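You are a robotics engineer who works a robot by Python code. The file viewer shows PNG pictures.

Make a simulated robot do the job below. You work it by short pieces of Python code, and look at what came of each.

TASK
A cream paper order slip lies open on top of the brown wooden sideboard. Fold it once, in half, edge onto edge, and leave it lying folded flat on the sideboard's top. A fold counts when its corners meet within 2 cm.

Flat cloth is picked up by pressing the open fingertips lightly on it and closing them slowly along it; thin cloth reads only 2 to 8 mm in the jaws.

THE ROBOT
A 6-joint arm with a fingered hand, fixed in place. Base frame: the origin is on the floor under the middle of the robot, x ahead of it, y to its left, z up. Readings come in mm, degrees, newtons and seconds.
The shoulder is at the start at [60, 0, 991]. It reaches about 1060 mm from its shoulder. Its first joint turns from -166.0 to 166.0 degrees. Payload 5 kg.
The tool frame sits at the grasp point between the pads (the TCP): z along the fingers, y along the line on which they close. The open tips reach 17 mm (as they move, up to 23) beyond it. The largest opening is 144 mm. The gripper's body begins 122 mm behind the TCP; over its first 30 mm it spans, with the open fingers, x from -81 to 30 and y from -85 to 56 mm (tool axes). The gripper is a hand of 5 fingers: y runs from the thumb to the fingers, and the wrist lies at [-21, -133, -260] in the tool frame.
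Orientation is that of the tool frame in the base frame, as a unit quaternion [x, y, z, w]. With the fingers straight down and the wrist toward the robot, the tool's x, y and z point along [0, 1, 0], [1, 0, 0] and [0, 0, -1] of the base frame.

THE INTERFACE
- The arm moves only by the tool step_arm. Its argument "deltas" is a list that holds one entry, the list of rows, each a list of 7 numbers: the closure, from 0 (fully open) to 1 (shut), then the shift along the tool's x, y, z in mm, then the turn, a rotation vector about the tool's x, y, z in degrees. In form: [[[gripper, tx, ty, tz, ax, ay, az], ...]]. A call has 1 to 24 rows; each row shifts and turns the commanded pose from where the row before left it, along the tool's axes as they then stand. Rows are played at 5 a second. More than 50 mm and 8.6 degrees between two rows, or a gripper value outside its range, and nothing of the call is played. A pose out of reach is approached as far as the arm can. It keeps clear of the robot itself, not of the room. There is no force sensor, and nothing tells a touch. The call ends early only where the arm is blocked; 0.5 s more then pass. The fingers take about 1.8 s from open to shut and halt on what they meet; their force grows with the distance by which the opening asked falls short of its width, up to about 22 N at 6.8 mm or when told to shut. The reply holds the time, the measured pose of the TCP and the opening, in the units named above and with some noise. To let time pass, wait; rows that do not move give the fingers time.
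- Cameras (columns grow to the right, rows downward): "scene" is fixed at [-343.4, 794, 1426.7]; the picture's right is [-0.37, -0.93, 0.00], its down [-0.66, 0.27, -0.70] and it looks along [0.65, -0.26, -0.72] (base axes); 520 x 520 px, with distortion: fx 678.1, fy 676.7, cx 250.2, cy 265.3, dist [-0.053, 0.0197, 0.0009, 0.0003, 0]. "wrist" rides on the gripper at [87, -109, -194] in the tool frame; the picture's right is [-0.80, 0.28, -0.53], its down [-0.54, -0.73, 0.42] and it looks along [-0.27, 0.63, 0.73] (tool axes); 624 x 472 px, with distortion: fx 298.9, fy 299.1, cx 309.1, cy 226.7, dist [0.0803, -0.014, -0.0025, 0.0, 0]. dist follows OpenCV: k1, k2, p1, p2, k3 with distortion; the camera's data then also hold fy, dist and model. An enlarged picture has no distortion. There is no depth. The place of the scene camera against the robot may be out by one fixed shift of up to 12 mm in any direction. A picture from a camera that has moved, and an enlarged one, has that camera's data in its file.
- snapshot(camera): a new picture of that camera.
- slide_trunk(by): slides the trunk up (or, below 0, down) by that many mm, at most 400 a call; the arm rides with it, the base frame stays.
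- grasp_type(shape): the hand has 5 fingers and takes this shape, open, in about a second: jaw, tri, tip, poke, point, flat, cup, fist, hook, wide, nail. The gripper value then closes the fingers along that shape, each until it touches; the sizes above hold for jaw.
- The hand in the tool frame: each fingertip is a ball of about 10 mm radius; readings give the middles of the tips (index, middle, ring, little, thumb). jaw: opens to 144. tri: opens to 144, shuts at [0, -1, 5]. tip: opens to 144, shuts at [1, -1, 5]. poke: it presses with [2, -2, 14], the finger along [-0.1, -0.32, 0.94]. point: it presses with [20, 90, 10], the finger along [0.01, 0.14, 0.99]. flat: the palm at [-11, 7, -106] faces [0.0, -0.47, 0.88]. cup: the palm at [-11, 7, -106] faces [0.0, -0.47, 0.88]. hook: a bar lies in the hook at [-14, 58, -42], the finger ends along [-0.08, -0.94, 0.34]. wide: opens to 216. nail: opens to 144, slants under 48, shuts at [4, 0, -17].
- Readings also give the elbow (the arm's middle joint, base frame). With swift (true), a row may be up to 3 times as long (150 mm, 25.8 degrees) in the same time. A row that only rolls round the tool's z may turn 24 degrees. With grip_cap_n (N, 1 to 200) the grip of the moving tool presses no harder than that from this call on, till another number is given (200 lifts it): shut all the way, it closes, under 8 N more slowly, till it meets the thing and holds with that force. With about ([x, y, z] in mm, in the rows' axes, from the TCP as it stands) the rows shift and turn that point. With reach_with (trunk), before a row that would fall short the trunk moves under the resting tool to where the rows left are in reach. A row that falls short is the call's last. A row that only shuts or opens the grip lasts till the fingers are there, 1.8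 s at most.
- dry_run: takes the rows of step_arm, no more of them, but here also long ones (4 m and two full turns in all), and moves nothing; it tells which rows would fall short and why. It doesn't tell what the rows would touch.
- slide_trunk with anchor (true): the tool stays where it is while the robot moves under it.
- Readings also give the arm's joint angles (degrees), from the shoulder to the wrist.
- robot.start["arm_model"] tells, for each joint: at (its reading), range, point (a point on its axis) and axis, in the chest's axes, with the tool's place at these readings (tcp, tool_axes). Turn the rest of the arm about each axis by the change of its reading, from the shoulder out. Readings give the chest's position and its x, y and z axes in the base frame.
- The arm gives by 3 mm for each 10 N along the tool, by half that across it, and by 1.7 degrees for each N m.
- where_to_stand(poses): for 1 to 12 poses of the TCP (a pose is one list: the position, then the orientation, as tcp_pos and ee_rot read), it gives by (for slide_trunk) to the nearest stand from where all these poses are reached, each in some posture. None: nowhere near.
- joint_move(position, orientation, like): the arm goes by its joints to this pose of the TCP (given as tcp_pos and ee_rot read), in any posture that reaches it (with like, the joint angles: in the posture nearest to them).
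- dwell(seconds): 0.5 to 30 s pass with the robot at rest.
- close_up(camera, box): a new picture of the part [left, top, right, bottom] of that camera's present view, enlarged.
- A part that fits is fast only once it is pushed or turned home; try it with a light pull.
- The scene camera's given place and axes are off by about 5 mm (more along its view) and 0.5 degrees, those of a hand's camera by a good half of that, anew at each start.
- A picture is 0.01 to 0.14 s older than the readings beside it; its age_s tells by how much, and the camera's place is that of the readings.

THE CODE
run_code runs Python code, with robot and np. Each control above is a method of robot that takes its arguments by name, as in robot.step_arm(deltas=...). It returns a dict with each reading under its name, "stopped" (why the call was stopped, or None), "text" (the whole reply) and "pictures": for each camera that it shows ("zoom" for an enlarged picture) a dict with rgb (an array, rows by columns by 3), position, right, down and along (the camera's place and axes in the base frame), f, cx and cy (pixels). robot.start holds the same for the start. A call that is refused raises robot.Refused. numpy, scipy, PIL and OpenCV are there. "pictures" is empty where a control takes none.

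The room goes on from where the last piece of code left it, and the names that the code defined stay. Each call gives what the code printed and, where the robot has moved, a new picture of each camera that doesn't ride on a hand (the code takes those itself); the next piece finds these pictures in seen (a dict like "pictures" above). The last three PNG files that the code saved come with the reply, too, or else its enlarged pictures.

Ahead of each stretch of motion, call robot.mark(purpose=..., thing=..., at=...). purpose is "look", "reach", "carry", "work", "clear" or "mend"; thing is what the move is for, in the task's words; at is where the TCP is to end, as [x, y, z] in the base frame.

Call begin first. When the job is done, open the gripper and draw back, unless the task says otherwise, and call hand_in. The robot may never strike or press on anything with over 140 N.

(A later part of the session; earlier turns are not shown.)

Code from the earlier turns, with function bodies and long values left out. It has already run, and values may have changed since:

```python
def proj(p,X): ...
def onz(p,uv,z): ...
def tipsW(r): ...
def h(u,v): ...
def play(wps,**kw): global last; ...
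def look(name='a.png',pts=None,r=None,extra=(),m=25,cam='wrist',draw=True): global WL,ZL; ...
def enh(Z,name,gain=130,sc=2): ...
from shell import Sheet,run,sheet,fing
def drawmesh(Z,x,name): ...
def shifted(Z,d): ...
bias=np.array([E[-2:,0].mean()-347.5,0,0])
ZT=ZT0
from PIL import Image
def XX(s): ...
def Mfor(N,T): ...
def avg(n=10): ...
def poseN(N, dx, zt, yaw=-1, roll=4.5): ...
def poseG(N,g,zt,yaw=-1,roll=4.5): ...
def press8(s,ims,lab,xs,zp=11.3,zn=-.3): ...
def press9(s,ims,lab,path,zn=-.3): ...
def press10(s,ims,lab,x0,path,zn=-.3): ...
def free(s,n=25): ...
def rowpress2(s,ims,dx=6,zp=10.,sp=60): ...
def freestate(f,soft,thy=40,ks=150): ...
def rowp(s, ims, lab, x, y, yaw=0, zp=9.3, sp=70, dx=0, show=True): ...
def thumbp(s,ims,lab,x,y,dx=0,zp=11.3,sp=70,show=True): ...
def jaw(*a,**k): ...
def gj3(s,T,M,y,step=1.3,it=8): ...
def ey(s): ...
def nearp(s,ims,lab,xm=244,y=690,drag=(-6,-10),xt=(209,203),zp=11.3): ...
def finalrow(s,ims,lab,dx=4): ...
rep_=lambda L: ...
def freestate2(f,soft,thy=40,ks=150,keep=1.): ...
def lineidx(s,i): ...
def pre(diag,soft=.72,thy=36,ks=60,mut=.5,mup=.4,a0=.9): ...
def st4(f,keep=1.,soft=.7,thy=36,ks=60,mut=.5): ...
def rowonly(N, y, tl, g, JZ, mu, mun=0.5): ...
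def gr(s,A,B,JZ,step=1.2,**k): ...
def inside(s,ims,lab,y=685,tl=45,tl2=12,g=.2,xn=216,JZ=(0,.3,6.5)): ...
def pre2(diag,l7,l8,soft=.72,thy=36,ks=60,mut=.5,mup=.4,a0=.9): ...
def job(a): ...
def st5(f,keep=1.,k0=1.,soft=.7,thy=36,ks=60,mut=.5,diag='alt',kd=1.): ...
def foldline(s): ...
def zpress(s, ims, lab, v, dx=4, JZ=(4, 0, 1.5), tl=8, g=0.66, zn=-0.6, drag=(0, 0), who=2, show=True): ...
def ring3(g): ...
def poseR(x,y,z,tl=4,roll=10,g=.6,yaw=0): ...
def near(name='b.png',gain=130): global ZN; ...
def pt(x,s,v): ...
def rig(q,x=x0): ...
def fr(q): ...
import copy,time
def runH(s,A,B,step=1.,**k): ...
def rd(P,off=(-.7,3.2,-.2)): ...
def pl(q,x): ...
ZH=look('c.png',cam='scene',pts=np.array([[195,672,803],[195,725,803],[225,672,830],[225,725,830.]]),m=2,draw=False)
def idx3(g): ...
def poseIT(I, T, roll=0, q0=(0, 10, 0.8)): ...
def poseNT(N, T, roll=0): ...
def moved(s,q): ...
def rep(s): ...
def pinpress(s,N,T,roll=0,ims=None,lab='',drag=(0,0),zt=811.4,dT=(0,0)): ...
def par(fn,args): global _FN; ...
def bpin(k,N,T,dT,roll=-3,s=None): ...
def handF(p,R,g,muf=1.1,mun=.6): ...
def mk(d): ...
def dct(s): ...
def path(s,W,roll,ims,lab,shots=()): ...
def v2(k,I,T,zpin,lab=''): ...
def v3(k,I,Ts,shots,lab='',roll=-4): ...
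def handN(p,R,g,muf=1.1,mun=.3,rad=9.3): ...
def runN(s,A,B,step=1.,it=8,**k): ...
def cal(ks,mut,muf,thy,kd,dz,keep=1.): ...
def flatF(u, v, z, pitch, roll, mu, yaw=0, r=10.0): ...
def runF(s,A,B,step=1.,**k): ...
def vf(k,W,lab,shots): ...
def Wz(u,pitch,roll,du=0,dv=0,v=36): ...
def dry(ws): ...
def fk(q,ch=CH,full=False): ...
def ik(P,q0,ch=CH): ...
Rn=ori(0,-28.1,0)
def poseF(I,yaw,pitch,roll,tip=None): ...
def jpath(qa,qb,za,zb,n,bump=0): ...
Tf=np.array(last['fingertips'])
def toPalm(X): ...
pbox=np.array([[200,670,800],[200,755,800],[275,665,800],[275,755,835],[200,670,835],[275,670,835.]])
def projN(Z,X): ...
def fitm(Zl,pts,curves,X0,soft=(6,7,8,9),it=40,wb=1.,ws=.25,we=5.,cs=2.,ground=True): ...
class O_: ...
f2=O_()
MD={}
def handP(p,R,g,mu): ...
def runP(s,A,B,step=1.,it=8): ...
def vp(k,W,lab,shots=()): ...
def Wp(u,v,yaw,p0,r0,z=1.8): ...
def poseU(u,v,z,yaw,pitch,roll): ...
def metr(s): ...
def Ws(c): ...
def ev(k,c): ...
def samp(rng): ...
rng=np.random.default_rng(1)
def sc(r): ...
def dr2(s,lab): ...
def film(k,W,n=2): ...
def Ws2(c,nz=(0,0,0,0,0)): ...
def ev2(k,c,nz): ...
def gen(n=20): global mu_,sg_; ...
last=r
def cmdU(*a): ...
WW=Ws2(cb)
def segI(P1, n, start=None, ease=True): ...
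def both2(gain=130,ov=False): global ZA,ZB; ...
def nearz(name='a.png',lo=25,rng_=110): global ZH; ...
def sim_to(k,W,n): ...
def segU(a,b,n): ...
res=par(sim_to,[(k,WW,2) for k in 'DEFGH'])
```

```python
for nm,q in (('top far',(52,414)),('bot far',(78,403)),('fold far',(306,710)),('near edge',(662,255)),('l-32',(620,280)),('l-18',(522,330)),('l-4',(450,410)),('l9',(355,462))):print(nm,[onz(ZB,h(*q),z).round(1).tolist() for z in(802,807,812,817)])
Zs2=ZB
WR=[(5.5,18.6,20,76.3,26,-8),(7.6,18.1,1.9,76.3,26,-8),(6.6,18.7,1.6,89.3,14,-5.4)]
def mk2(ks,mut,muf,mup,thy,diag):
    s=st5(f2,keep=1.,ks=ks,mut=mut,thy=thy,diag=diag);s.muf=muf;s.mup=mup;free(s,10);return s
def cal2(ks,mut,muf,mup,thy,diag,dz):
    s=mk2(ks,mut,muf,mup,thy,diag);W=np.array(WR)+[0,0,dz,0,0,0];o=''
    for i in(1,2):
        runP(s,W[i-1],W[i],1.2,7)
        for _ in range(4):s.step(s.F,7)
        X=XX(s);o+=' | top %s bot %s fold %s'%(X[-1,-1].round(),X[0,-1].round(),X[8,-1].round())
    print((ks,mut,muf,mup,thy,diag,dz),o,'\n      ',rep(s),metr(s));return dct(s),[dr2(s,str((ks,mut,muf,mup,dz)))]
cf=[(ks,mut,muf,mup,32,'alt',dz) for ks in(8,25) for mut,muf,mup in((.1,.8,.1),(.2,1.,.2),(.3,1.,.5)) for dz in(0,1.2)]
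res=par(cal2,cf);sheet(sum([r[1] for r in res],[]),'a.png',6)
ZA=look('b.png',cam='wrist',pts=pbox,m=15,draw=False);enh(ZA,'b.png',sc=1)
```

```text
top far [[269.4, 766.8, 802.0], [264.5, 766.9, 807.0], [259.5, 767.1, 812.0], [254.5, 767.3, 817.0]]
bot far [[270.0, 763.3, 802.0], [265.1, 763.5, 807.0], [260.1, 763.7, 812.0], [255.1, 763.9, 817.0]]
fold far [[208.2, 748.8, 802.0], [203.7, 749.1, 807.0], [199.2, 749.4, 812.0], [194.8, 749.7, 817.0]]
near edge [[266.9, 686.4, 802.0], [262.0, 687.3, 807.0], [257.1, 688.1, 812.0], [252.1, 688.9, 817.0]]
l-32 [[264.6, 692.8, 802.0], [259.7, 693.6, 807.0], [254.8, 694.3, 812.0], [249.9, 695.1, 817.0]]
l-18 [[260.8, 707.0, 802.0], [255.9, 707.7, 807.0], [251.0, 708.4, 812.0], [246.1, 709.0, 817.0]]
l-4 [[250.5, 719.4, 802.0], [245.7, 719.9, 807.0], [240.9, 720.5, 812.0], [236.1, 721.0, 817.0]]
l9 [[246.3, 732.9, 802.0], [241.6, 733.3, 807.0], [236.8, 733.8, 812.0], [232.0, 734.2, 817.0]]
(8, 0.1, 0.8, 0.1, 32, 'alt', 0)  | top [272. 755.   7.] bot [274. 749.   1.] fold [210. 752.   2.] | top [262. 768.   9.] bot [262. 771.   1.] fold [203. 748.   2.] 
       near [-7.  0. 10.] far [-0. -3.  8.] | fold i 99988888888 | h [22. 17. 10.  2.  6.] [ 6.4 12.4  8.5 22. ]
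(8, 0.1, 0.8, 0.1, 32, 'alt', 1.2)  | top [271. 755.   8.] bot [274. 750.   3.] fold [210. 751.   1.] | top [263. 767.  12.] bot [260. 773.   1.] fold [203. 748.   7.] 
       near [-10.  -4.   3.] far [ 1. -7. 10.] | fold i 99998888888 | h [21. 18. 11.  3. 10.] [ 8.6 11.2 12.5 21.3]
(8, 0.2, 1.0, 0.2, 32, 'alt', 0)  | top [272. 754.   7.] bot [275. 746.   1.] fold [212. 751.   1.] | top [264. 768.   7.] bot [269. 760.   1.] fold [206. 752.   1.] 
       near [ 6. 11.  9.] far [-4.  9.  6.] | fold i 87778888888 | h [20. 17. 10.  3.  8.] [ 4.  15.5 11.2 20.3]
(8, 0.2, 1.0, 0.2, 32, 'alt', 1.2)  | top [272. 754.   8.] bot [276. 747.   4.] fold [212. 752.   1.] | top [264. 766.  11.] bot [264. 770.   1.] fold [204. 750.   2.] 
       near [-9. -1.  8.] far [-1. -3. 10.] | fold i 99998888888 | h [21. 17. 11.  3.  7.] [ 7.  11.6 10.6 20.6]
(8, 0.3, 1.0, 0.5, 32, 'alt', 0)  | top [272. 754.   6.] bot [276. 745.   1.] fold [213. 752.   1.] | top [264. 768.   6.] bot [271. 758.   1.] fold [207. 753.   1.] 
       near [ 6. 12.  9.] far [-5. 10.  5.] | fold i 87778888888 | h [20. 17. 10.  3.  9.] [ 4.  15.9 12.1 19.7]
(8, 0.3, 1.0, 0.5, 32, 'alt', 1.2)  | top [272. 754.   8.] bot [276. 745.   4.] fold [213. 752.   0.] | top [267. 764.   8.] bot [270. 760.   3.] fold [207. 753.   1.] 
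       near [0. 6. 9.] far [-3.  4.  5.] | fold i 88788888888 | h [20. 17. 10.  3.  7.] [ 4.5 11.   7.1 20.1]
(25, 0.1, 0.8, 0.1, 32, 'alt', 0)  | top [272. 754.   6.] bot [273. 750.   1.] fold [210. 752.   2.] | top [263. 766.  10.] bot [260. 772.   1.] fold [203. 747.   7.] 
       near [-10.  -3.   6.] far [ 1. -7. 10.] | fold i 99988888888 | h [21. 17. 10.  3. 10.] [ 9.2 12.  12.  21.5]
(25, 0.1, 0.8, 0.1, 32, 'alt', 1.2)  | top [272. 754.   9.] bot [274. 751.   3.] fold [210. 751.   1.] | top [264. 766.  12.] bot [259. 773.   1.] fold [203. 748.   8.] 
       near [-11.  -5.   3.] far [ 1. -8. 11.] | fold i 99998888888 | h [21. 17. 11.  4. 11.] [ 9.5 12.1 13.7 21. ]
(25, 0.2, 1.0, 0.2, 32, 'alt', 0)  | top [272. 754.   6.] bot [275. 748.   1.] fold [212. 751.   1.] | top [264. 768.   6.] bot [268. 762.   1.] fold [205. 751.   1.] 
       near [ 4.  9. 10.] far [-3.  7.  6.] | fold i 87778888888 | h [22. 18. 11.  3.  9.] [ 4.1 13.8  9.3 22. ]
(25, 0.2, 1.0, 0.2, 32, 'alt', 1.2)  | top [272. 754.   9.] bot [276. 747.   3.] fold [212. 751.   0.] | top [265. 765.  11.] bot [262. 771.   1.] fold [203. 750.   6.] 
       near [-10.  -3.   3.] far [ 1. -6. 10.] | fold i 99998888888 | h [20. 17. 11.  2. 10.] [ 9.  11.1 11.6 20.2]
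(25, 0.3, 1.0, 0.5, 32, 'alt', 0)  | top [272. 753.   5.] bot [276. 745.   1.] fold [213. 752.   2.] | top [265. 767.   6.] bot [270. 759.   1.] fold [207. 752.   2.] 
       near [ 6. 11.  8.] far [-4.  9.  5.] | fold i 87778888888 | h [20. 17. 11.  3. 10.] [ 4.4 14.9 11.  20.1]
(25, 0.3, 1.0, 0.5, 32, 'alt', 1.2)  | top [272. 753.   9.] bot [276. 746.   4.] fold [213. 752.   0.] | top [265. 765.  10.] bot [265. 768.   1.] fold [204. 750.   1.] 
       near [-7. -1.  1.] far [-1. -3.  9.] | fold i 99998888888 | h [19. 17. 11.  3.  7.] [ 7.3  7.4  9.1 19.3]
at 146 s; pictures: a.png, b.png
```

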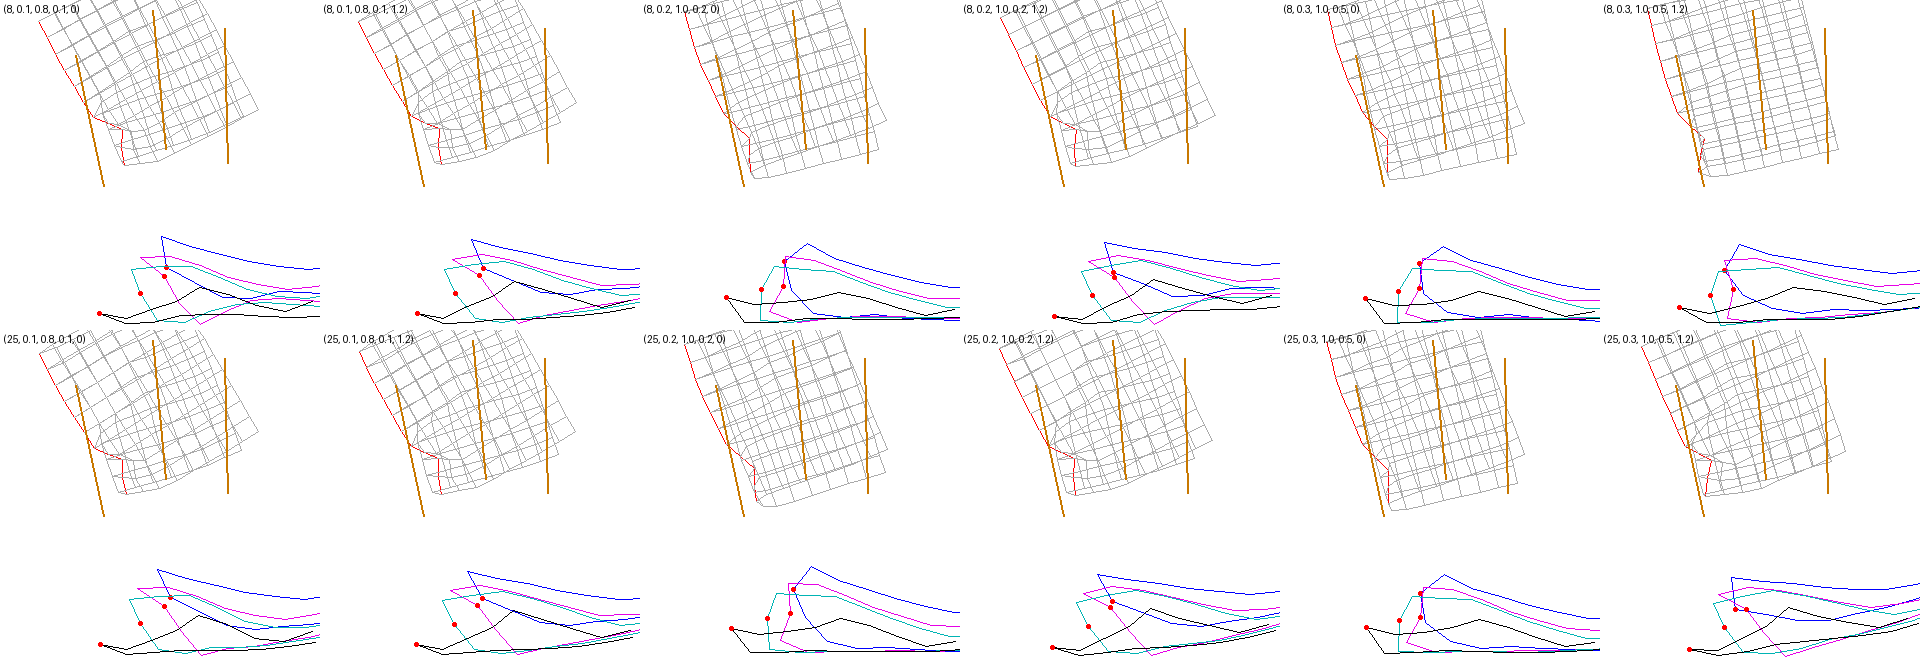

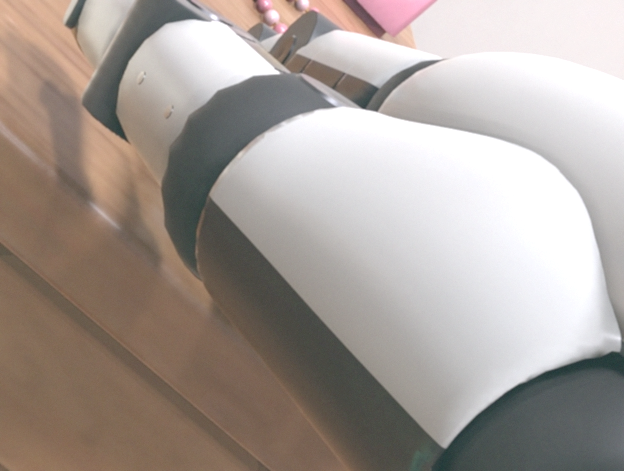

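```python
def obsres(X,Z,L):
    return np.concatenate([(proj(Z,pt(X+[0,0,ZT],*sv))-h(*q))/3.6 for q,sv in L])
OB2=[((52,414),(63.5,38.1)),((78,403),(-63.5,38.1)),((306,710),(0,38.1))]
def cal3(c):
    ks,mut,muf,mup,thy,diag,dz,du=c
    s=mk2(ks,mut,muf,mup,thy,diag);W=np.array(WR)+[du,0,dz,0,0,0]
    runP(s,W[0],W[1],1.3,7);X=XX(s);d1=(X[-1,-1]-X[0,-1])[1]-10.8
    runP(s,W[1],W[2],1.3,7)
    for _ in range(3):s.step(s.F,7)
    e=obsres(s.x,Zs2,OB2);rel=e[:2]-e[2:4];err=np.sqrt((rel**2).sum()+.15*(e**2).sum()+.3*d1**2)
    return err,c,e,rep(s),metr(s),dct(s)
ENS=[];t=time.time()
while time.time()-t<200:
    ENS+=[r for r in par(cal3,[((float(np.exp(rng.uniform(np.log(5),np.log(35)))),rng.uniform(.14,.6),rng.uniform(.6,1.3),rng.uniform(.15,.6),rng.uniform(24,38),str(rng.choice(['alt','uni'])),rng.uniform(0,1.6),rng.uniform(-1.5,1.5)),) for _ in range(2)]) if r]
ENS.sort(key=lambda r:r[0]);print(len(ENS))
for r in ENS[:14]:print(round(r[0],1),[round(a,2) if not isinstance(a,str) else a for a in r[1]],r[2],r[3],r[4])
sheet([dr2(mk(r[5]),'%.1f'%r[0]) for r in ENS[:12]],'a.png',6)
```

```text
84
3.5 [12.69, 0.27, 0.9, 0.47, 34.71, 'alt', 0.95, -0.05] [ 1.7 -2.6  2.1 -0.4 -3.5  3.9] near [ 1.  5. 10.] far [-2.  4.  5.] | fold i 88788888888 | h [20. 17. 10.  3.  7.] [ 4.1 11.2  6.5 20.4]
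3.6 [5.16, 0.24, 1.23, 0.38, 26.92, 'uni', 1.12, -0.54] [ 0.8 -1.9  2.4  0.2 -3.7  4. ] near [0. 7. 8.] far [-3.  5.  6.] | fold i 88788888888 | h [20. 16. 10.  3.  7.] [ 4.7 10.6  8.5 19.5]
3.6 [5.16, 0.27, 1.08, 0.46, 24.34, 'uni', 1.37, 0.46] [ 0.1 -1.9  2.2 -0.2 -4.2  3.8] near [1. 7. 9.] far [-3.  6.  6.] | fold i 88788888888 | h [19. 16. 10.  3.  8.] [ 4.6 11.1  9.1 19.5]
3.7 [16.55, 0.26, 0.77, 0.28, 27.04, 'alt', 0.14, 0.24] [ 2.5 -1.1  3.2 -0.2 -3.7  3.7] near [1. 6. 9.] far [-3.  4.  4.] | fold i 88788888888 | h [19. 16. 10.  4.  8.] [ 3.6 10.8  6.4 19.3]
3.8 [6.95, 0.3, 0.8, 0.15, 27.86, 'uni', 1.08, 0.41] [ 1.7 -2.5  3.6 -0.8 -3.8  3.5] near [1. 7. 8.] far [-3.  5.  6.] | fold i 88788888888 | h [19. 16. 10.  3.  7.] [ 4.1 10.5  8.2 19. ]
3.8 [20.75, 0.4, 1.13, 0.36, 27.61, 'alt', 0.83, 1.28] [ 3.8 -2.6  4.  -1.2 -3.7  3.6] near [1. 5. 8.] far [-2.  4.  3.] | fold i 88788888888 | h [19. 16. 10.  3.  7.] [ 3.8  9.9  5.3 19.4]
4.1 [6.49, 0.4, 1.21, 0.15, 29.63, 'alt', 1.13, 0.86] [ 2.8 -3.7  3.9 -1.8 -4.3  3.6] near [1. 6. 9.] far [-3.  4.  5.] | fold i 88788888888 | h [20. 16.  9.  3.  7.] [ 4.4 10.8  7.5 19.8]
4.4 [5.12, 0.33, 0.67, 0.31, 33.61, 'uni', 1.52, -0.62] [ 3.  -4.1  5.  -3.1 -5.   2.7] near [0. 7. 8.] far [-3.  5.  5.] | fold i 88788888888 | h [20. 17. 10.  3.  7.] [ 4.7 10.5  8.2 19.5]
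4.4 [11.91, 0.31, 0.72, 0.38, 26.66, 'alt', 0.78, 1.32] [ 3.2 -3.4  2.3 -0.7 -3.7  3.8] near [-1.  4.  9.] far [-2.  2.  4.] | fold i 88988888888 | h [19. 16. 10.  3.  6.] [ 4.   9.6  5.1 19.4]
5.0 [15.74, 0.33, 0.66, 0.18, 36.79, 'alt', 0.73, -0.78] [ 5.6 -5.   6.4 -3.4 -3.7  1.6] near [ 1.  6. 12.] far [-2.  4.  4.] | fold i 88788888888 | h [20. 17. 11.  3.  6.] [ 3.6 13.   5.7 20.3]
5.0 [15.39, 0.21, 1.11, 0.56, 30.44, 'uni', 1.39, 0.28] [ 0.6 -1.4  4.7 -0.6 -2.8  3.3] near [ 4.  9. 10.] far [-4.  8.  6.] | fold i 88788888888 | h [20. 17. 11.  3.  7.] [ 4.2 13.8 10.6 20. ]
5.1 [8.41, 0.38, 0.76, 0.19, 36.1, 'alt', 1.4, 0.39] [ 5.3 -5.1  6.  -4.  -5.   2.7] near [ 0.  6. 10.] far [-3.  4.  4.] | fold i 88788888888 | h [20. 17. 10.  3.  7.] [ 4.5 11.5  6.3 20. ]
5.2 [18.06, 0.36, 1.17, 0.59, 24.79, 'alt', 1.18, -1.32] [ 2.5 -3.6  0.3  0.2 -1.8  3.2] near [-2.  2. -0.] far [-2.  1.  6.] | fold i 89998888888 | h [18. 17. 11.  3.  7.] [10.4  2.8  6.4 23.7]
5.5 [15.18, 0.23, 1.18, 0.41, 32.08, 'alt', 0.79, -0.69] [-0.2 -1.6 -1.7  3.1 -2.1  4.7] near [-2.  4. 11.] far [-2.  2.  7.] | fold i 88988888888 | h [22. 17. 10.  3.  7.] [ 4.9 12.1  7.  21.8]
at 146 s; pictures: a.png
```

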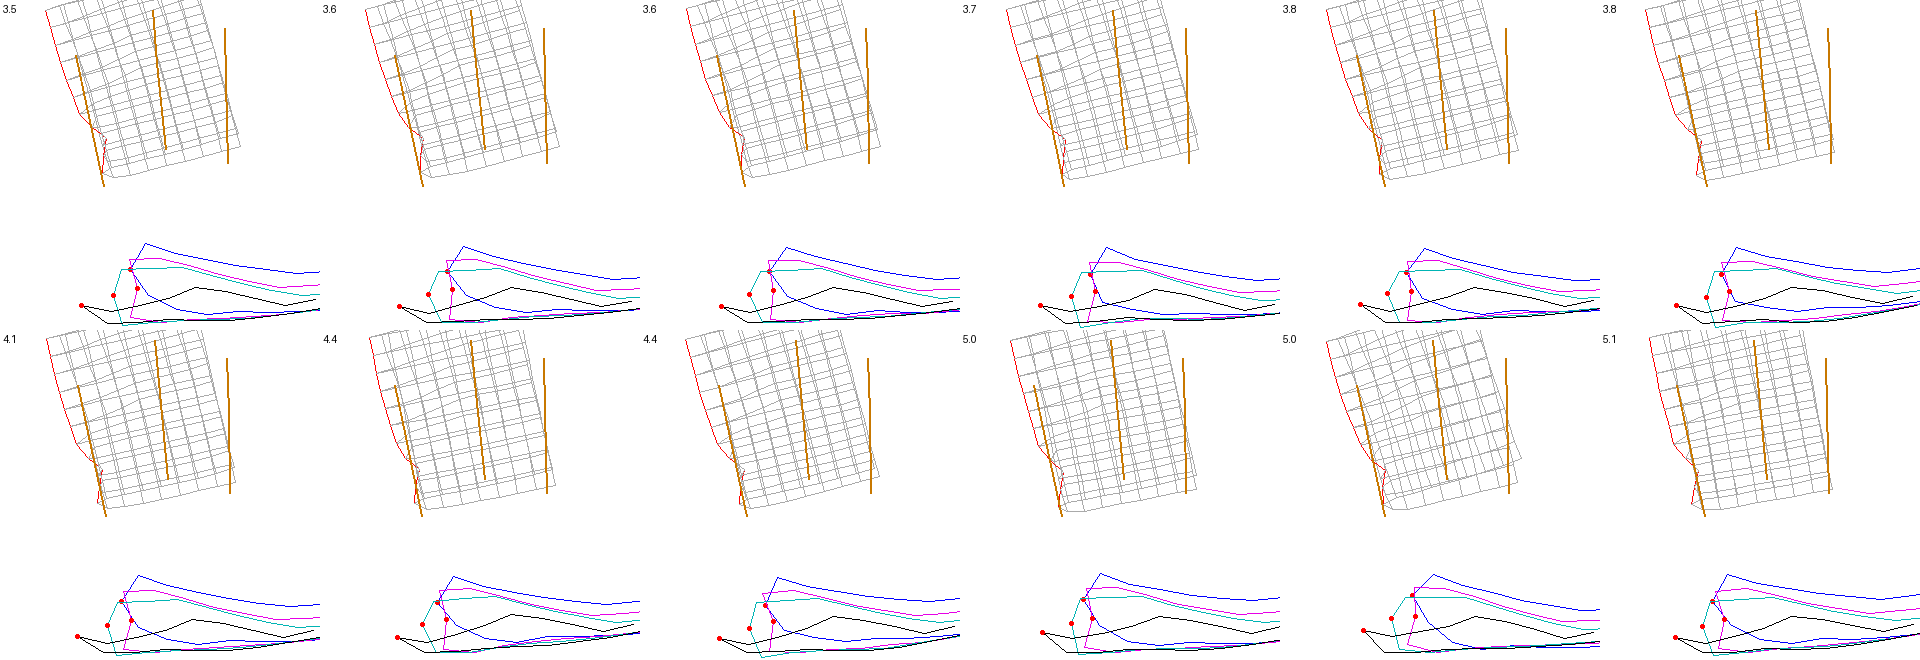

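```python
EN10=ENS[:10]
def Wc(c,e):
    du=e[1][7];dz=e[1][6];u,v=6.6+du,18.7
    zf,y1,p1,r1,y2,p2,r2,y3=c
    return [(u,v,1.6+dz,89.3,14,-5.4),(u,v,zf,89.3,14,-5.4),(u,v,zf,y1,p1,r1),(u,v,zf,y2,p2,r2),(u,v,zf,y3,0,-1)]
def ev3(i,c,keep=False):
    e=EN10[i];s=mk(e[5]);s.v=0*s.x;W=Wc(c,e)
    for j in range(1,len(W)):runP(s,W[j-1],W[j],1.3,7)
    m1=metr(s);r1=rep(s);im=[dr2(s,'%d %s'%(i,m1))] if keep else None
    B=np.array(W[-1],float);ez=np.array([0,0,1.,0,0,0]);runP(s,B,B+8*ez,1.8,7);runP(s,B+8*ez,B+28*ez,5,7);free(s,7)
    return i,c,m1,metr(s),r1,rep(s),(dct(s) if keep else None),im
t=time.time()
for c in [(1.5,85.1,6.5,-2.9,79,3,-2,72.8),(1.5,89.3,9,-3.8,89.3,4.5,-2.3,89.3),(1.5,95,10,-4.2,92,5,-2.4,80),(1.5,99,12,-5,97,6,-2.7,84),(1.5,93,7,-3.2,90,3,-1.8,82),(1.5,96,8,-6,96,4,-3.5,88)]:
    rr=par(ev3,[(i,c) for i in range(6)]);print(c,round(np.mean([sc(r) for r in rr]),1))
    for r in rr:print('   ',r[0],r[2],r[3],r[5])
print(time.time()-t)
```

```text
(1.5, 85.1, 6.5, -2.9, 79, 3, -2, 72.8) 42.8
    0 [ 1.2  6.   4.8 12.8] [ 1.9  8.9  6.3 18. ] near [1. 3. 8.] far [-1.  2.  6.] | fold i 88888888888 | h [18. 13.  8.  5.  7.]
    1 [ 7.2  6.9 10.1 10.8] [12.1 20.  26.7 27.6] near [-10.   1.  17.] far [-3. -1. 26.] | fold i 99988888888 | h [ 7. 15. 12.  8. 11.]
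    2 [ 7.4  6.9 10.2 11. ] [12.8 18.5 24.6 25.3] near [-9.  2. 16.] far [-5.  1. 24.] | fold i 99988888888 | h [ 8. 15. 10.  6.  9.]
    3 [ 4.9  8.   8.3 19.8] [ 5.7  8.7  6.6 23.3] near [0. 2. 8.] far [1. 0. 7.] | fold i 87778888888 | h [23. 17.  9.  8.  9.]
    4 [ 1.3  5.2  6.  10.1] [ 1.7  5.9  8.  15. ] near [-0.  2.  5.] far [-1.  1.  8.] | fold i 88888888888 | h [15. 12.  7.  4.  7.]
    5 [11.7  4.6  3.6 10.8] [12.4 14.  10.3 15.2] near [ 0. -1. 14.] far [-0. -2. 10.] | fold i 89998888888 | h [13. 13. 14.  6. 10.]
(1.5, 89.3, 9, -3.8, 89.3, 4.5, -2.3, 89.3) 49.4
    0 [ 4.9  9.2  7.  17.8] [ 6.4 15.1  7.7 23.3] near [ 6.  9. 11.] far [-1.  5.  5.] | fold i 77778888888 | h [23. 17.  9.  8. 11.]
    1 [7.  6.6 9.9 9.2] [13.2 31.5 29.9 32.5] near [-2.  9. 30.] far [-4.  8. 28.] | fold i 89988888888 | h [20. 25. 17. 13. 16.]
    2 [ 6.8  7.5 10.2  8.8] [10.7 50.2 39.7 48.5] near [-9. 12. 48.] far [-10.  10.  37.] | fold i 99988888888 | h [27. 28. 20. 15. 16.]
    3 [ 5.1  7.9  8.  17.6] [ 5.6 11.5  7.2 21.8] near [5. 6. 8.] far [-0.  4.  6.] | fold i 77778888888 | h [22. 16.  9.  8. 11.]
    4 [1.2 8.7 7.7 7.4] [ 1.2  7.3 11.4 12.1] near [3. 6. 3.] far [-3.  4. 10.] | fold i 88888888888 | h [12. 10.  7.  5.  9.]
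    5 [11.   8.3  7.2  9.5] [ 7.3 11.5  5.2 17.4] near [ 3.  5. 10.] far [-1.  3.  4.] | fold i 88788888888 | h [13. 17.  9.  7. 11.]
(1.5, 95, 10, -4.2, 92, 5, -2.4, 80) 26.5
    0 [ 0.9  5.5  5.  10.2] [ 1.3  6.2  8.  14.7] near [1. 3. 5.] far [-1.  2.  8.] | fold i 88888888888 | h [15. 11.  7.  4.  7.]
    1 [1.2 6.2 6.7 7.2] [ 1.3  6.3 11.  11.4] near [2. 5. 4.] far [-2.  3. 10.] | fold i 88888888888 | h [11. 10.  6.  4.  9.]
    2 [1.4 7.7 7.6 7.1] [ 1.3  7.  10.8 11.4] near [2. 5. 4.] far [-3.  4. 10.] | fold i 88888888888 | h [11. 10.  6.  5.  9.]
    3 [ 6.   2.2  5.2 20.2] [ 6.6  9.6  6.1 23.8] near [4. 5. 7.] far [-1.  4.  5.] | fold i 77778888888 | h [24. 17.  8.  7.  9.]
    4 [0.9 5.1 5.6 9. ] [ 1.2  6.6 10.2 12.3] near [2. 4. 4.] far [-2.  3. 10.] | fold i 88888888888 | h [12. 10.  6.  4.  8.]
    5 [ 4.1  9.2  7.7 12.9] [ 4.5 12.6  7.9 18.2] near [8. 8. 6.] far [-1.  7.  4.] | fold i 77778888888 | h [18. 14.  9.  9. 12.]
(1.5, 99, 12, -5, 97, 6, -2.7, 84) 29.1
    0 [ 3.9  7.9  4.2 16.9] [ 2.9 13.3  6.6 20. ] near [ 3.  5. 12.] far [-1.  3.  6.] | fold i 78888888888 | h [20. 14.  7.  5.  7.]
    1 [1.3 7.1 7.1 7.1] [ 1.3  6.4 10.7 11.3] near [2. 5. 3.] far [-3.  4. 10.] | fold i 88888888888 | h [11. 10.  7.  5.  9.]
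    2 [1.3 8.2 7.9 7.3] [ 1.2  7.3 11.8 11.9] near [3. 6. 3.] far [-3.  4. 11.] | fold i 88888888888 | h [11.  9.  7.  5.  9.]
    3 [ 5.6  4.4  5.4 19.2] [ 6.1 11.7  7.7 22.8] near [5. 8. 7.] far [-1.  5.  5.] | fold i 77778888888 | h [23. 16.  8.  6.  9.]
    4 [1.  6.1 6.  7.2] [ 1.2  6.5 11.7 11.9] near [2. 5. 3.] far [-3.  4. 11.] | fold i 88888888888 | h [12. 10.  7.  4.  8.]
    5 [ 3.8 13.3 10.1 10.4] [ 4.  16.6 10.5 15.9] near [10. 12.  6.] far [-2. 10.  4.] | fold i 77777888888 | h [16. 12.  9.  9. 12.]
(1.5, 93, 7, -3.2, 90, 3, -1.8, 82) 44.7
    0 [ 0.9  5.8  4.9 10.9] [ 1.3  6.5  7.8 14.9] near [1. 3. 5.] far [-1.  2.  7.] | fold i 88888888888 | h [15. 11.  7.  4.  7.]
    1 [6.7 4.7 9.2 9.8] [12.1 66.  63.7 64.7] near [-13.  14.  63.] far [-20.  13.  59.] | fold i 99988888888 | h [31. 34. 30. 26. 26.]
    2 [ 6.5  8.6  9.  10.2] [ 6.6 21.1 10.5 19.3] near [ 4. 10. 18.] far [-2.  6.  8.] | fold i 88788888888 | h [18. 17. 11.  8. 10.]
    3 [ 5.8  3.   5.  19.8] [ 6.5  9.8  6.  23.6] near [4. 6. 7.] far [-0.  4.  5.] | fold i 77778888888 | h [24. 17.  9.  7.  9.]
    4 [0.8 5.4 5.8 7.8] [ 1.1  6.7 10.8 11.2] near [2. 5. 4.] far [-2.  3. 10.] | fold i 88888888888 | h [11. 10.  6.  4.  8.]
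    5 [10.2  7.1  5.   9.7] [ 7.  26.8 20.6 26.9] near [ 0.  5. 26.] far [-4.  4. 20.] | fold i 88988888888 | h [15. 19. 11.  6.  8.]
(1.5, 96, 8, -6, 96, 4, -3.5, 88) 26.8
    0 [0.8 5.5 4.1 9.1] [ 1.3  7.3  8.1 14.2] near [2. 4. 6.] far [-1.  2.  8.] | fold i 88888888888 | h [14. 11.  6.  4.  7.]
    1 [1.3 8.  6.9 7.3] [ 1.2  7.4 11.7 12.2] near [3. 5. 5.] far [-2.  3. 11.] | fold i 88888888888 | h [11. 10.  6.  4.  9.]
    2 [1.3 8.6 7.9 7.2] [ 1.1  7.9 12.7 13.1] near [3. 5. 5.] far [-3.  3. 12.] | fold i 88888888888 | h [11.  9.  6.  5.  9.]
    3 [ 4.6  6.8  5.9 16.6] [ 6.2 12.5  6.9 21.1] near [6. 7. 9.] far [0. 4. 5.] | fold i 77778888888 | h [21. 15.  9.  9. 11.]
    4 [1.5 8.3 6.9 8.8] [ 1.2  8.  11.1 12.1] near [3. 6. 5.] far [-3.  4. 10.] | fold i 88888888888 | h [12. 10.  6.  4.  9.]
    5 [ 2.8 11.7  7.9  9.4] [ 4.  12.2  7.8 16.7] near [8. 8. 4.] far [-1.  7.  4.] | fold i 77778888888 | h [17. 13.  9.  9. 12.]
81.43954253196716
at 146 s; pictures: none, as the robot has not moved
```

```python
m3=np.array([1.5,97,9.5,-5,95,4.5,-3,84.]);s3=np.array([0,3,1.8,1.2,4,1.2,.8,5.]);t=time.time();H3=[]
for gi in range(5):
    out=[]
    for i in range(12):
        c=m3+s3*rng.standard_normal(8);ids=rng.choice(10,4,replace=False)
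        rr=[r for r in par(ev3,[(int(j),c+np.r_[rng.normal(0,.2),0,0,0,0,0,0,0]) for j in ids]) if r];H3+=rr
        out.append((np.mean([sc(r)-(9 if r[0] in(3,5) else 0) for r in rr]),c))
    out.sort(key=lambda a:a[0]);el=np.array([c for _,c in out[:5]]);m3=.4*m3+.6*el.mean(0);s3*=.9
    print(np.round([a for a,_ in out]).astype(int),m3.round(1).tolist())
    if time.time()-t>330:break
rr=par(ev3,[(j,m3,True) for j in range(10)])
for r in rr:print('   ',r[0],r[2],r[3],r[5])
sheet(sum([r[7] for r in rr],[]),'a.png',5)
```

```text
[19 21 21 22 22 22 22 24 26 30 31 42] [1.5, 97.6, 9.3, -4.4, 95.8, 4.4, -3.0, 83.7]
[21 22 23 23 24 25 25 25 28 28 30 30] [1.5, 97.3, 10.2, -4.4, 95.4, 4.2, -3.2, 83.9]
[18 22 22 23 23 23 24 25 25 25 28 38] [1.5, 97.5, 10.1, -4.2, 95.0, 4.2, -3.2, 85.4]
[21 21 22 23 23 23 23 23 25 25 27 27] [1.5, 97.6, 10.0, -4.5, 93.8, 4.1, -3.2, 87.9]
    0 [0.8 6.1 4.7 9.8] [ 1.2  6.1  8.4 13.8] near [1. 4. 5.] far [-2.  2.  8.] | fold i 88888888888 | h [14. 11.  6.  4.  7.]
    1 [1.1 7.  6.9 7.1] [ 1.3  6.6 10.8 11.1] near [2. 5. 4.] far [-2.  4. 10.] | fold i 88888888888 | h [11. 10.  7.  4.  9.]
    2 [1.2 8.  7.5 7.2] [ 1.2  7.1 11.7 12. ] near [3. 5. 4.] far [-3.  4. 11.] | fold i 88888888888 | h [11.  9.  6.  5.  9.]
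    3 [ 5.   7.5  6.6 17.5] [ 6.4 12.8  7.9 21.8] near [6. 8. 8.] far [-0.  5.  6.] | fold i 77778888888 | h [22. 15.  9.  8. 11.]
    4 [1.  7.1 6.6 7.3] [ 1.1  7.2 11.9 11.9] near [3. 6. 3.] far [-3.  4. 11.] | fold i 88888888888 | h [11.  9.  6.  4.  9.]
    5 [ 3.5 14.2 10.4 10.2] [ 3.9 15.6 10.  15.8] near [10. 11.  5.] far [-2.  9.  4.] | fold i 77777888888 | h [16. 12.  9.  9. 12.]
    6 [1.  5.8 5.2 7.1] [ 1.1  6.2  9.9 11.6] near [2. 5. 3.] far [-2.  3.  9.] | fold i 88888888888 | h [12. 10.  7.  5.  8.]
    7 [1.2 7.3 6.9 7.2] [ 1.3  6.9 11.2 11.9] near [2. 6. 3.] far [-3.  4. 10.] | fold i 88888888888 | h [12. 10.  7.  5.  9.]
    8 [0.8 5.8 4.1 7.3] [ 1.3  5.3 13.5 15.1] near [2. 3. 4.] far [-1.  1. 13.] | fold i 88888888888 | h [12.  9.  7.  4.  9.]
    9 [0.6 5.  4.2 8.4] [ 0.9  6.   8.8 13.6] near [2. 4. 4.] far [-2.  3.  8.] | fold i 88888888888 | h [14. 11.  7.  5.  7.]
at 146 s; pictures: a.png
```

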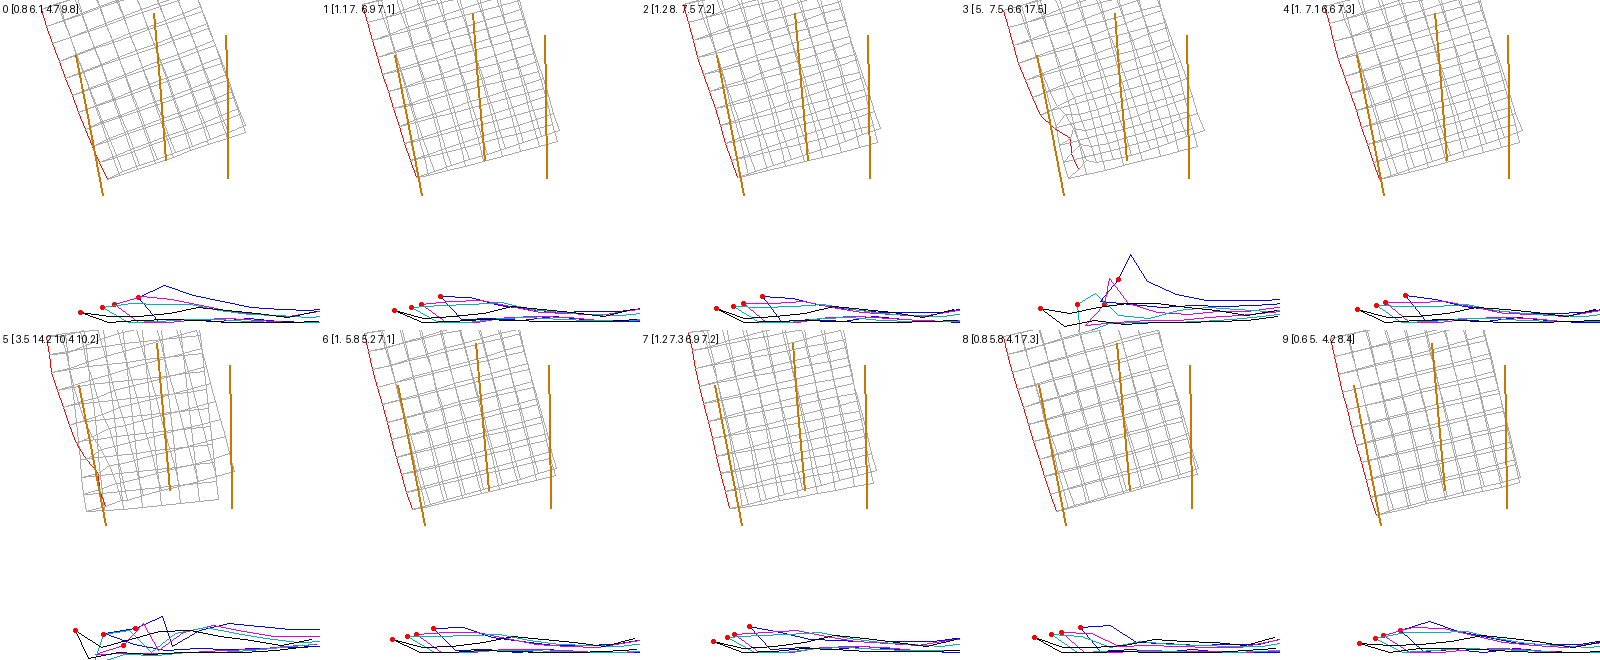

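```python
a0=np.array(WW[2]);a1=a0.copy();a1[2]=-.7;a2=np.array([8.7,18.7,-.7,97.6,10,-4.5]);a3=np.array([8.7,18.7,-.7,93.8,4.1,-3.2]);a4=np.array([8.7,18.7,-.7,87.9,0,-1])
w=segU(a0,a1,3)+segU(a1,a2,6);r=dry(w+[cmdU(*a3),cmdU(*a4)])
robot.mark(purpose='work',thing='cream paper order slip',at=list(map(float,cmdU(*a4)[0])))
play(w);print(last['joint angles']);print(tipsW(last),(Rn.apply(last['fingertips'])-Rn.apply(Tf)).round(1).tolist())
def scn(name='b.png',gain=130):
    global ZB
    ZB=shifted(look(name,cam='scene',pts=np.array([[195,670,800],[195,775,800],[280,670,820],[275,780,820.]]),m=4,draw=False),bias);enh(ZB,name,gain=gain)
scn()
```

```text
every row is in reach
fingertips at the last pose, as now bent (base frame): [[216.0, 733.0, 809.0], [250.0, 746.0, 809.0], [279.0, 733.0, 810.0], [310.0, 695.0, 810.0], [173.0, 669.0, 809.0]]
t 148.3 tcp [256.4, 617.7, 734.3] err [-0.4  2.   0.8] [-0.7  0.4 -0.1] gap 136.1 g 0.0 stopped None
   index [17.0, 135.6, -35.4] thumb [57.8, 79.8, -66.8] | world [216.6 730.  810. ] [185.  661.6 818.8]
[-60.4, 54.9, 0.0, 107.8, -32.1, -49.7, 22.8]
[[216.6 730.  810. ]
 [245.8 752.  810.4]
 [278.4 743.2 814.2]
 [314.6 713.5 822. ]
 [185.  661.6 818.8]] [[-1.3, 0.1, -0.7], [1.8, 1.9, 0.5], [0.0, 0.0, 0.0], [1.0, 0.6, -0.5], [0.0, 0.0, 0.0]]
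at 148 s; pictures: scene, b.png
```

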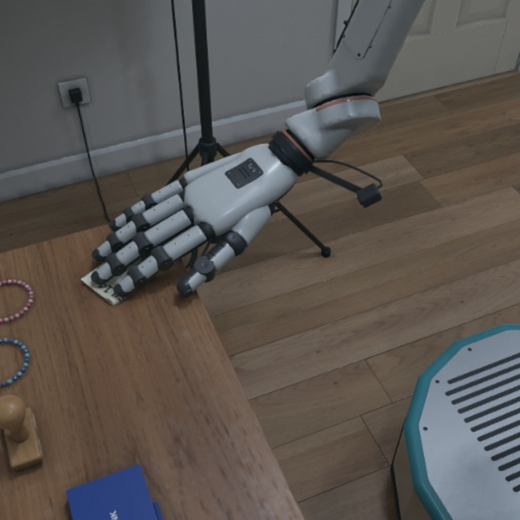

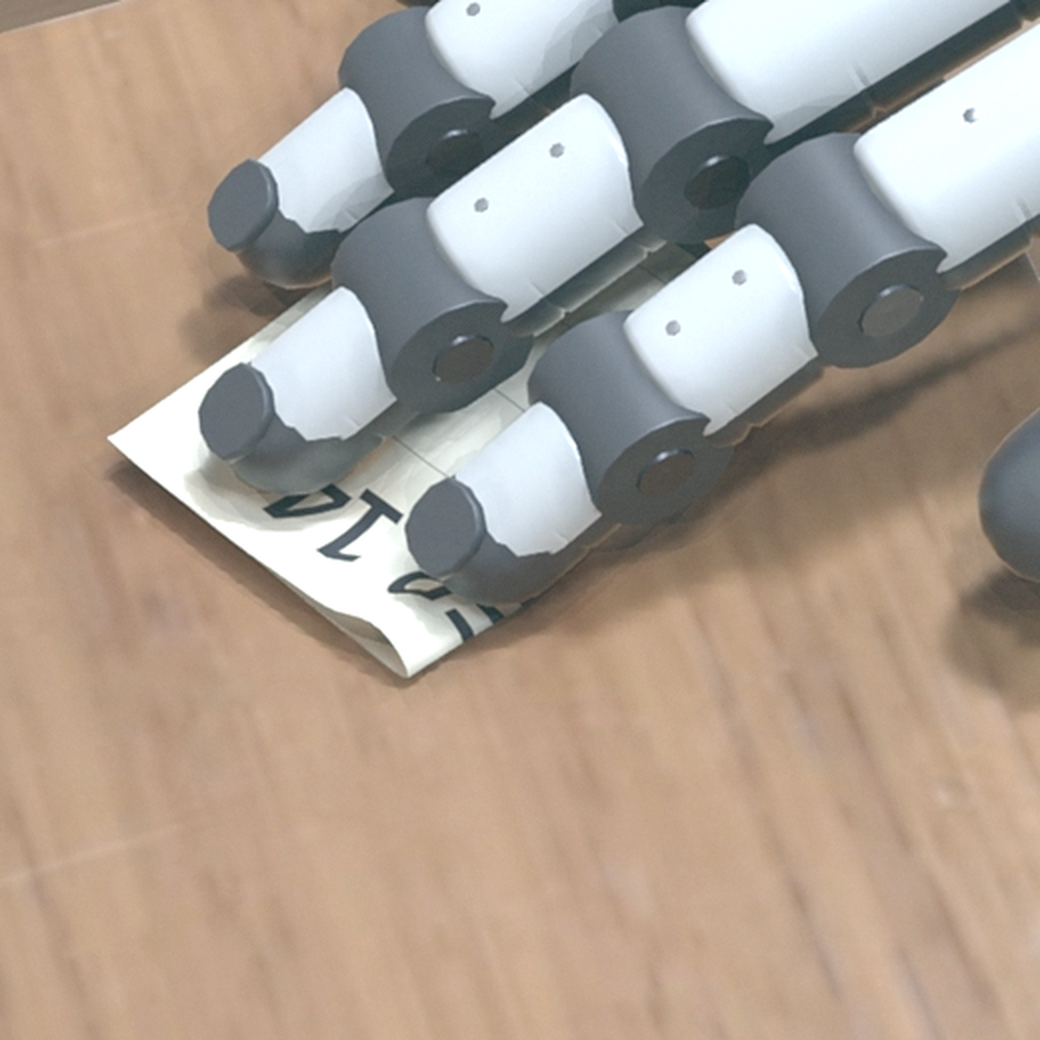

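```python
for nm,q in (('top far',(108,438)),('fold far',(407,678)),('bot edge',(350,638)),('bot edge2',(300,596)),('l9',(420,458)),('l-4',(510,400)),('l-18',(567,325)),('l-32',(655,275)),('near edge',(690,250))):print(nm,[onz(ZB,h(*q),z).round(1).tolist() for z in(801,804,807,812)])
Zs3=ZB
def zz(name,P,m=2,lo=20,rg=120):
    Z=shifted(look(name,cam='scene',pts=np.array(P,float),m=m,draw=False),bias)
    im=Z['rgb'].astype(float);im=np.clip((im-lo)/rg,0,1)**.8*255;Image.fromarray(im.astype(np.uint8)).resize((1040,1040),Image.LANCZOS).save(name);return Z
ZF1=zz('a.png',[[203,745,800],[262,775,808],[225,740,808]],m=3,rg=150)
ZF2=zz('b.png',[[225,680,800],[270,690,810],[225,712,808],[265,715,808]],m=2,lo=10,rg=90)
def st_(i,n):
    e=EN10[i];s=mk(e[5]);s.v=0*s.x;W=Wc(m3,e)
    for j in range(1,n+1):runP(s,W[j-1],W[j],1.3,7)
    X=XX(s);print(i,rep(s),X[-1,-1].round(),X[0,-1].round(),X[8,-1].round());return dct(s)
res=par(st_,[(i,2) for i in(0,1,2,4,5,8)])
drawmesh(Zs3,res[0]['x']+[0,0,ZT],'c.png')
```

```text
top far [[263.5, 774.0, 801.0], [260.5, 774.0, 804.0], [257.6, 774.1, 807.0], [252.7, 774.2, 812.0]]
fold far [[206.1, 746.9, 801.0], [203.4, 747.1, 804.0], [200.8, 747.3, 807.0], [196.3, 747.6, 812.0]]
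bot edge [[215.7, 752.1, 801.0], [213.0, 752.3, 804.0], [210.3, 752.5, 807.0], [205.8, 752.8, 812.0]]
bot edge2 [[225.5, 756.5, 801.0], [222.7, 756.7, 804.0], [220.0, 756.8, 807.0], [215.4, 757.1, 812.0]]
l9 [[243.6, 735.6, 801.0], [240.8, 735.9, 804.0], [237.9, 736.1, 807.0], [233.2, 736.6, 812.0]]
l-4 [[249.4, 721.6, 801.0], [246.5, 721.9, 804.0], [243.6, 722.2, 807.0], [238.8, 722.8, 812.0]]
l-18 [[260.1, 710.7, 801.0], [257.2, 711.0, 804.0], [254.3, 711.4, 807.0], [249.4, 712.0, 812.0]]
l-32 [[264.8, 696.8, 801.0], [261.8, 697.2, 804.0], [258.9, 697.7, 807.0], [254.0, 698.4, 812.0]]
near edge [[267.6, 690.9, 801.0], [264.6, 691.4, 804.0], [261.7, 691.9, 807.0], [256.7, 692.7, 812.0]]
0 near [ 7. 10.  8.] far [-3.  8.  3.] | fold i 77778888888 | h [17. 14.  7.  3.  7.] [262. 771.   5.] [266. 764.   1.] [204. 752.   1.]
1 near [ 6. 11. 10.] far [-4.  9.  5.] | fold i 87788888888 | h [15. 13.  7.  2.  8.] [260. 773.   6.] [266. 765.   1.] [204. 752.   1.]
2 near [ 7. 13. 12.] far [-5.  9.  5.] | fold i 77788888888 | h [16. 13.  7.  2.  8.] [260. 773.   6.] [267. 765.   1.] [204. 753.   1.]
4 near [ 9. 15.  8.] far [-7. 13.  5.] | fold i 77788888888 | h [14. 13.  8.  2.  8.] [261. 772.   5.] [269. 760.   1.] [206. 753.   1.]
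5 near [ 9. 12. 10.] far [-4.  9.  3.] | fold i 77778888888 | h [15. 13.  7.  4.  9.] [262. 769.   4.] [267. 761.   1.] [204. 752.   4.]
8 near [ 6.  8. 12.] far [-3.  6.  3.] | fold i 87788888888 | h [15. 13.  7.  4.  7.] [263. 769.   4.] [266. 763.   1.] [204. 752.   2.]
at 148 s; pictures: a.png, b.png, c.png
```

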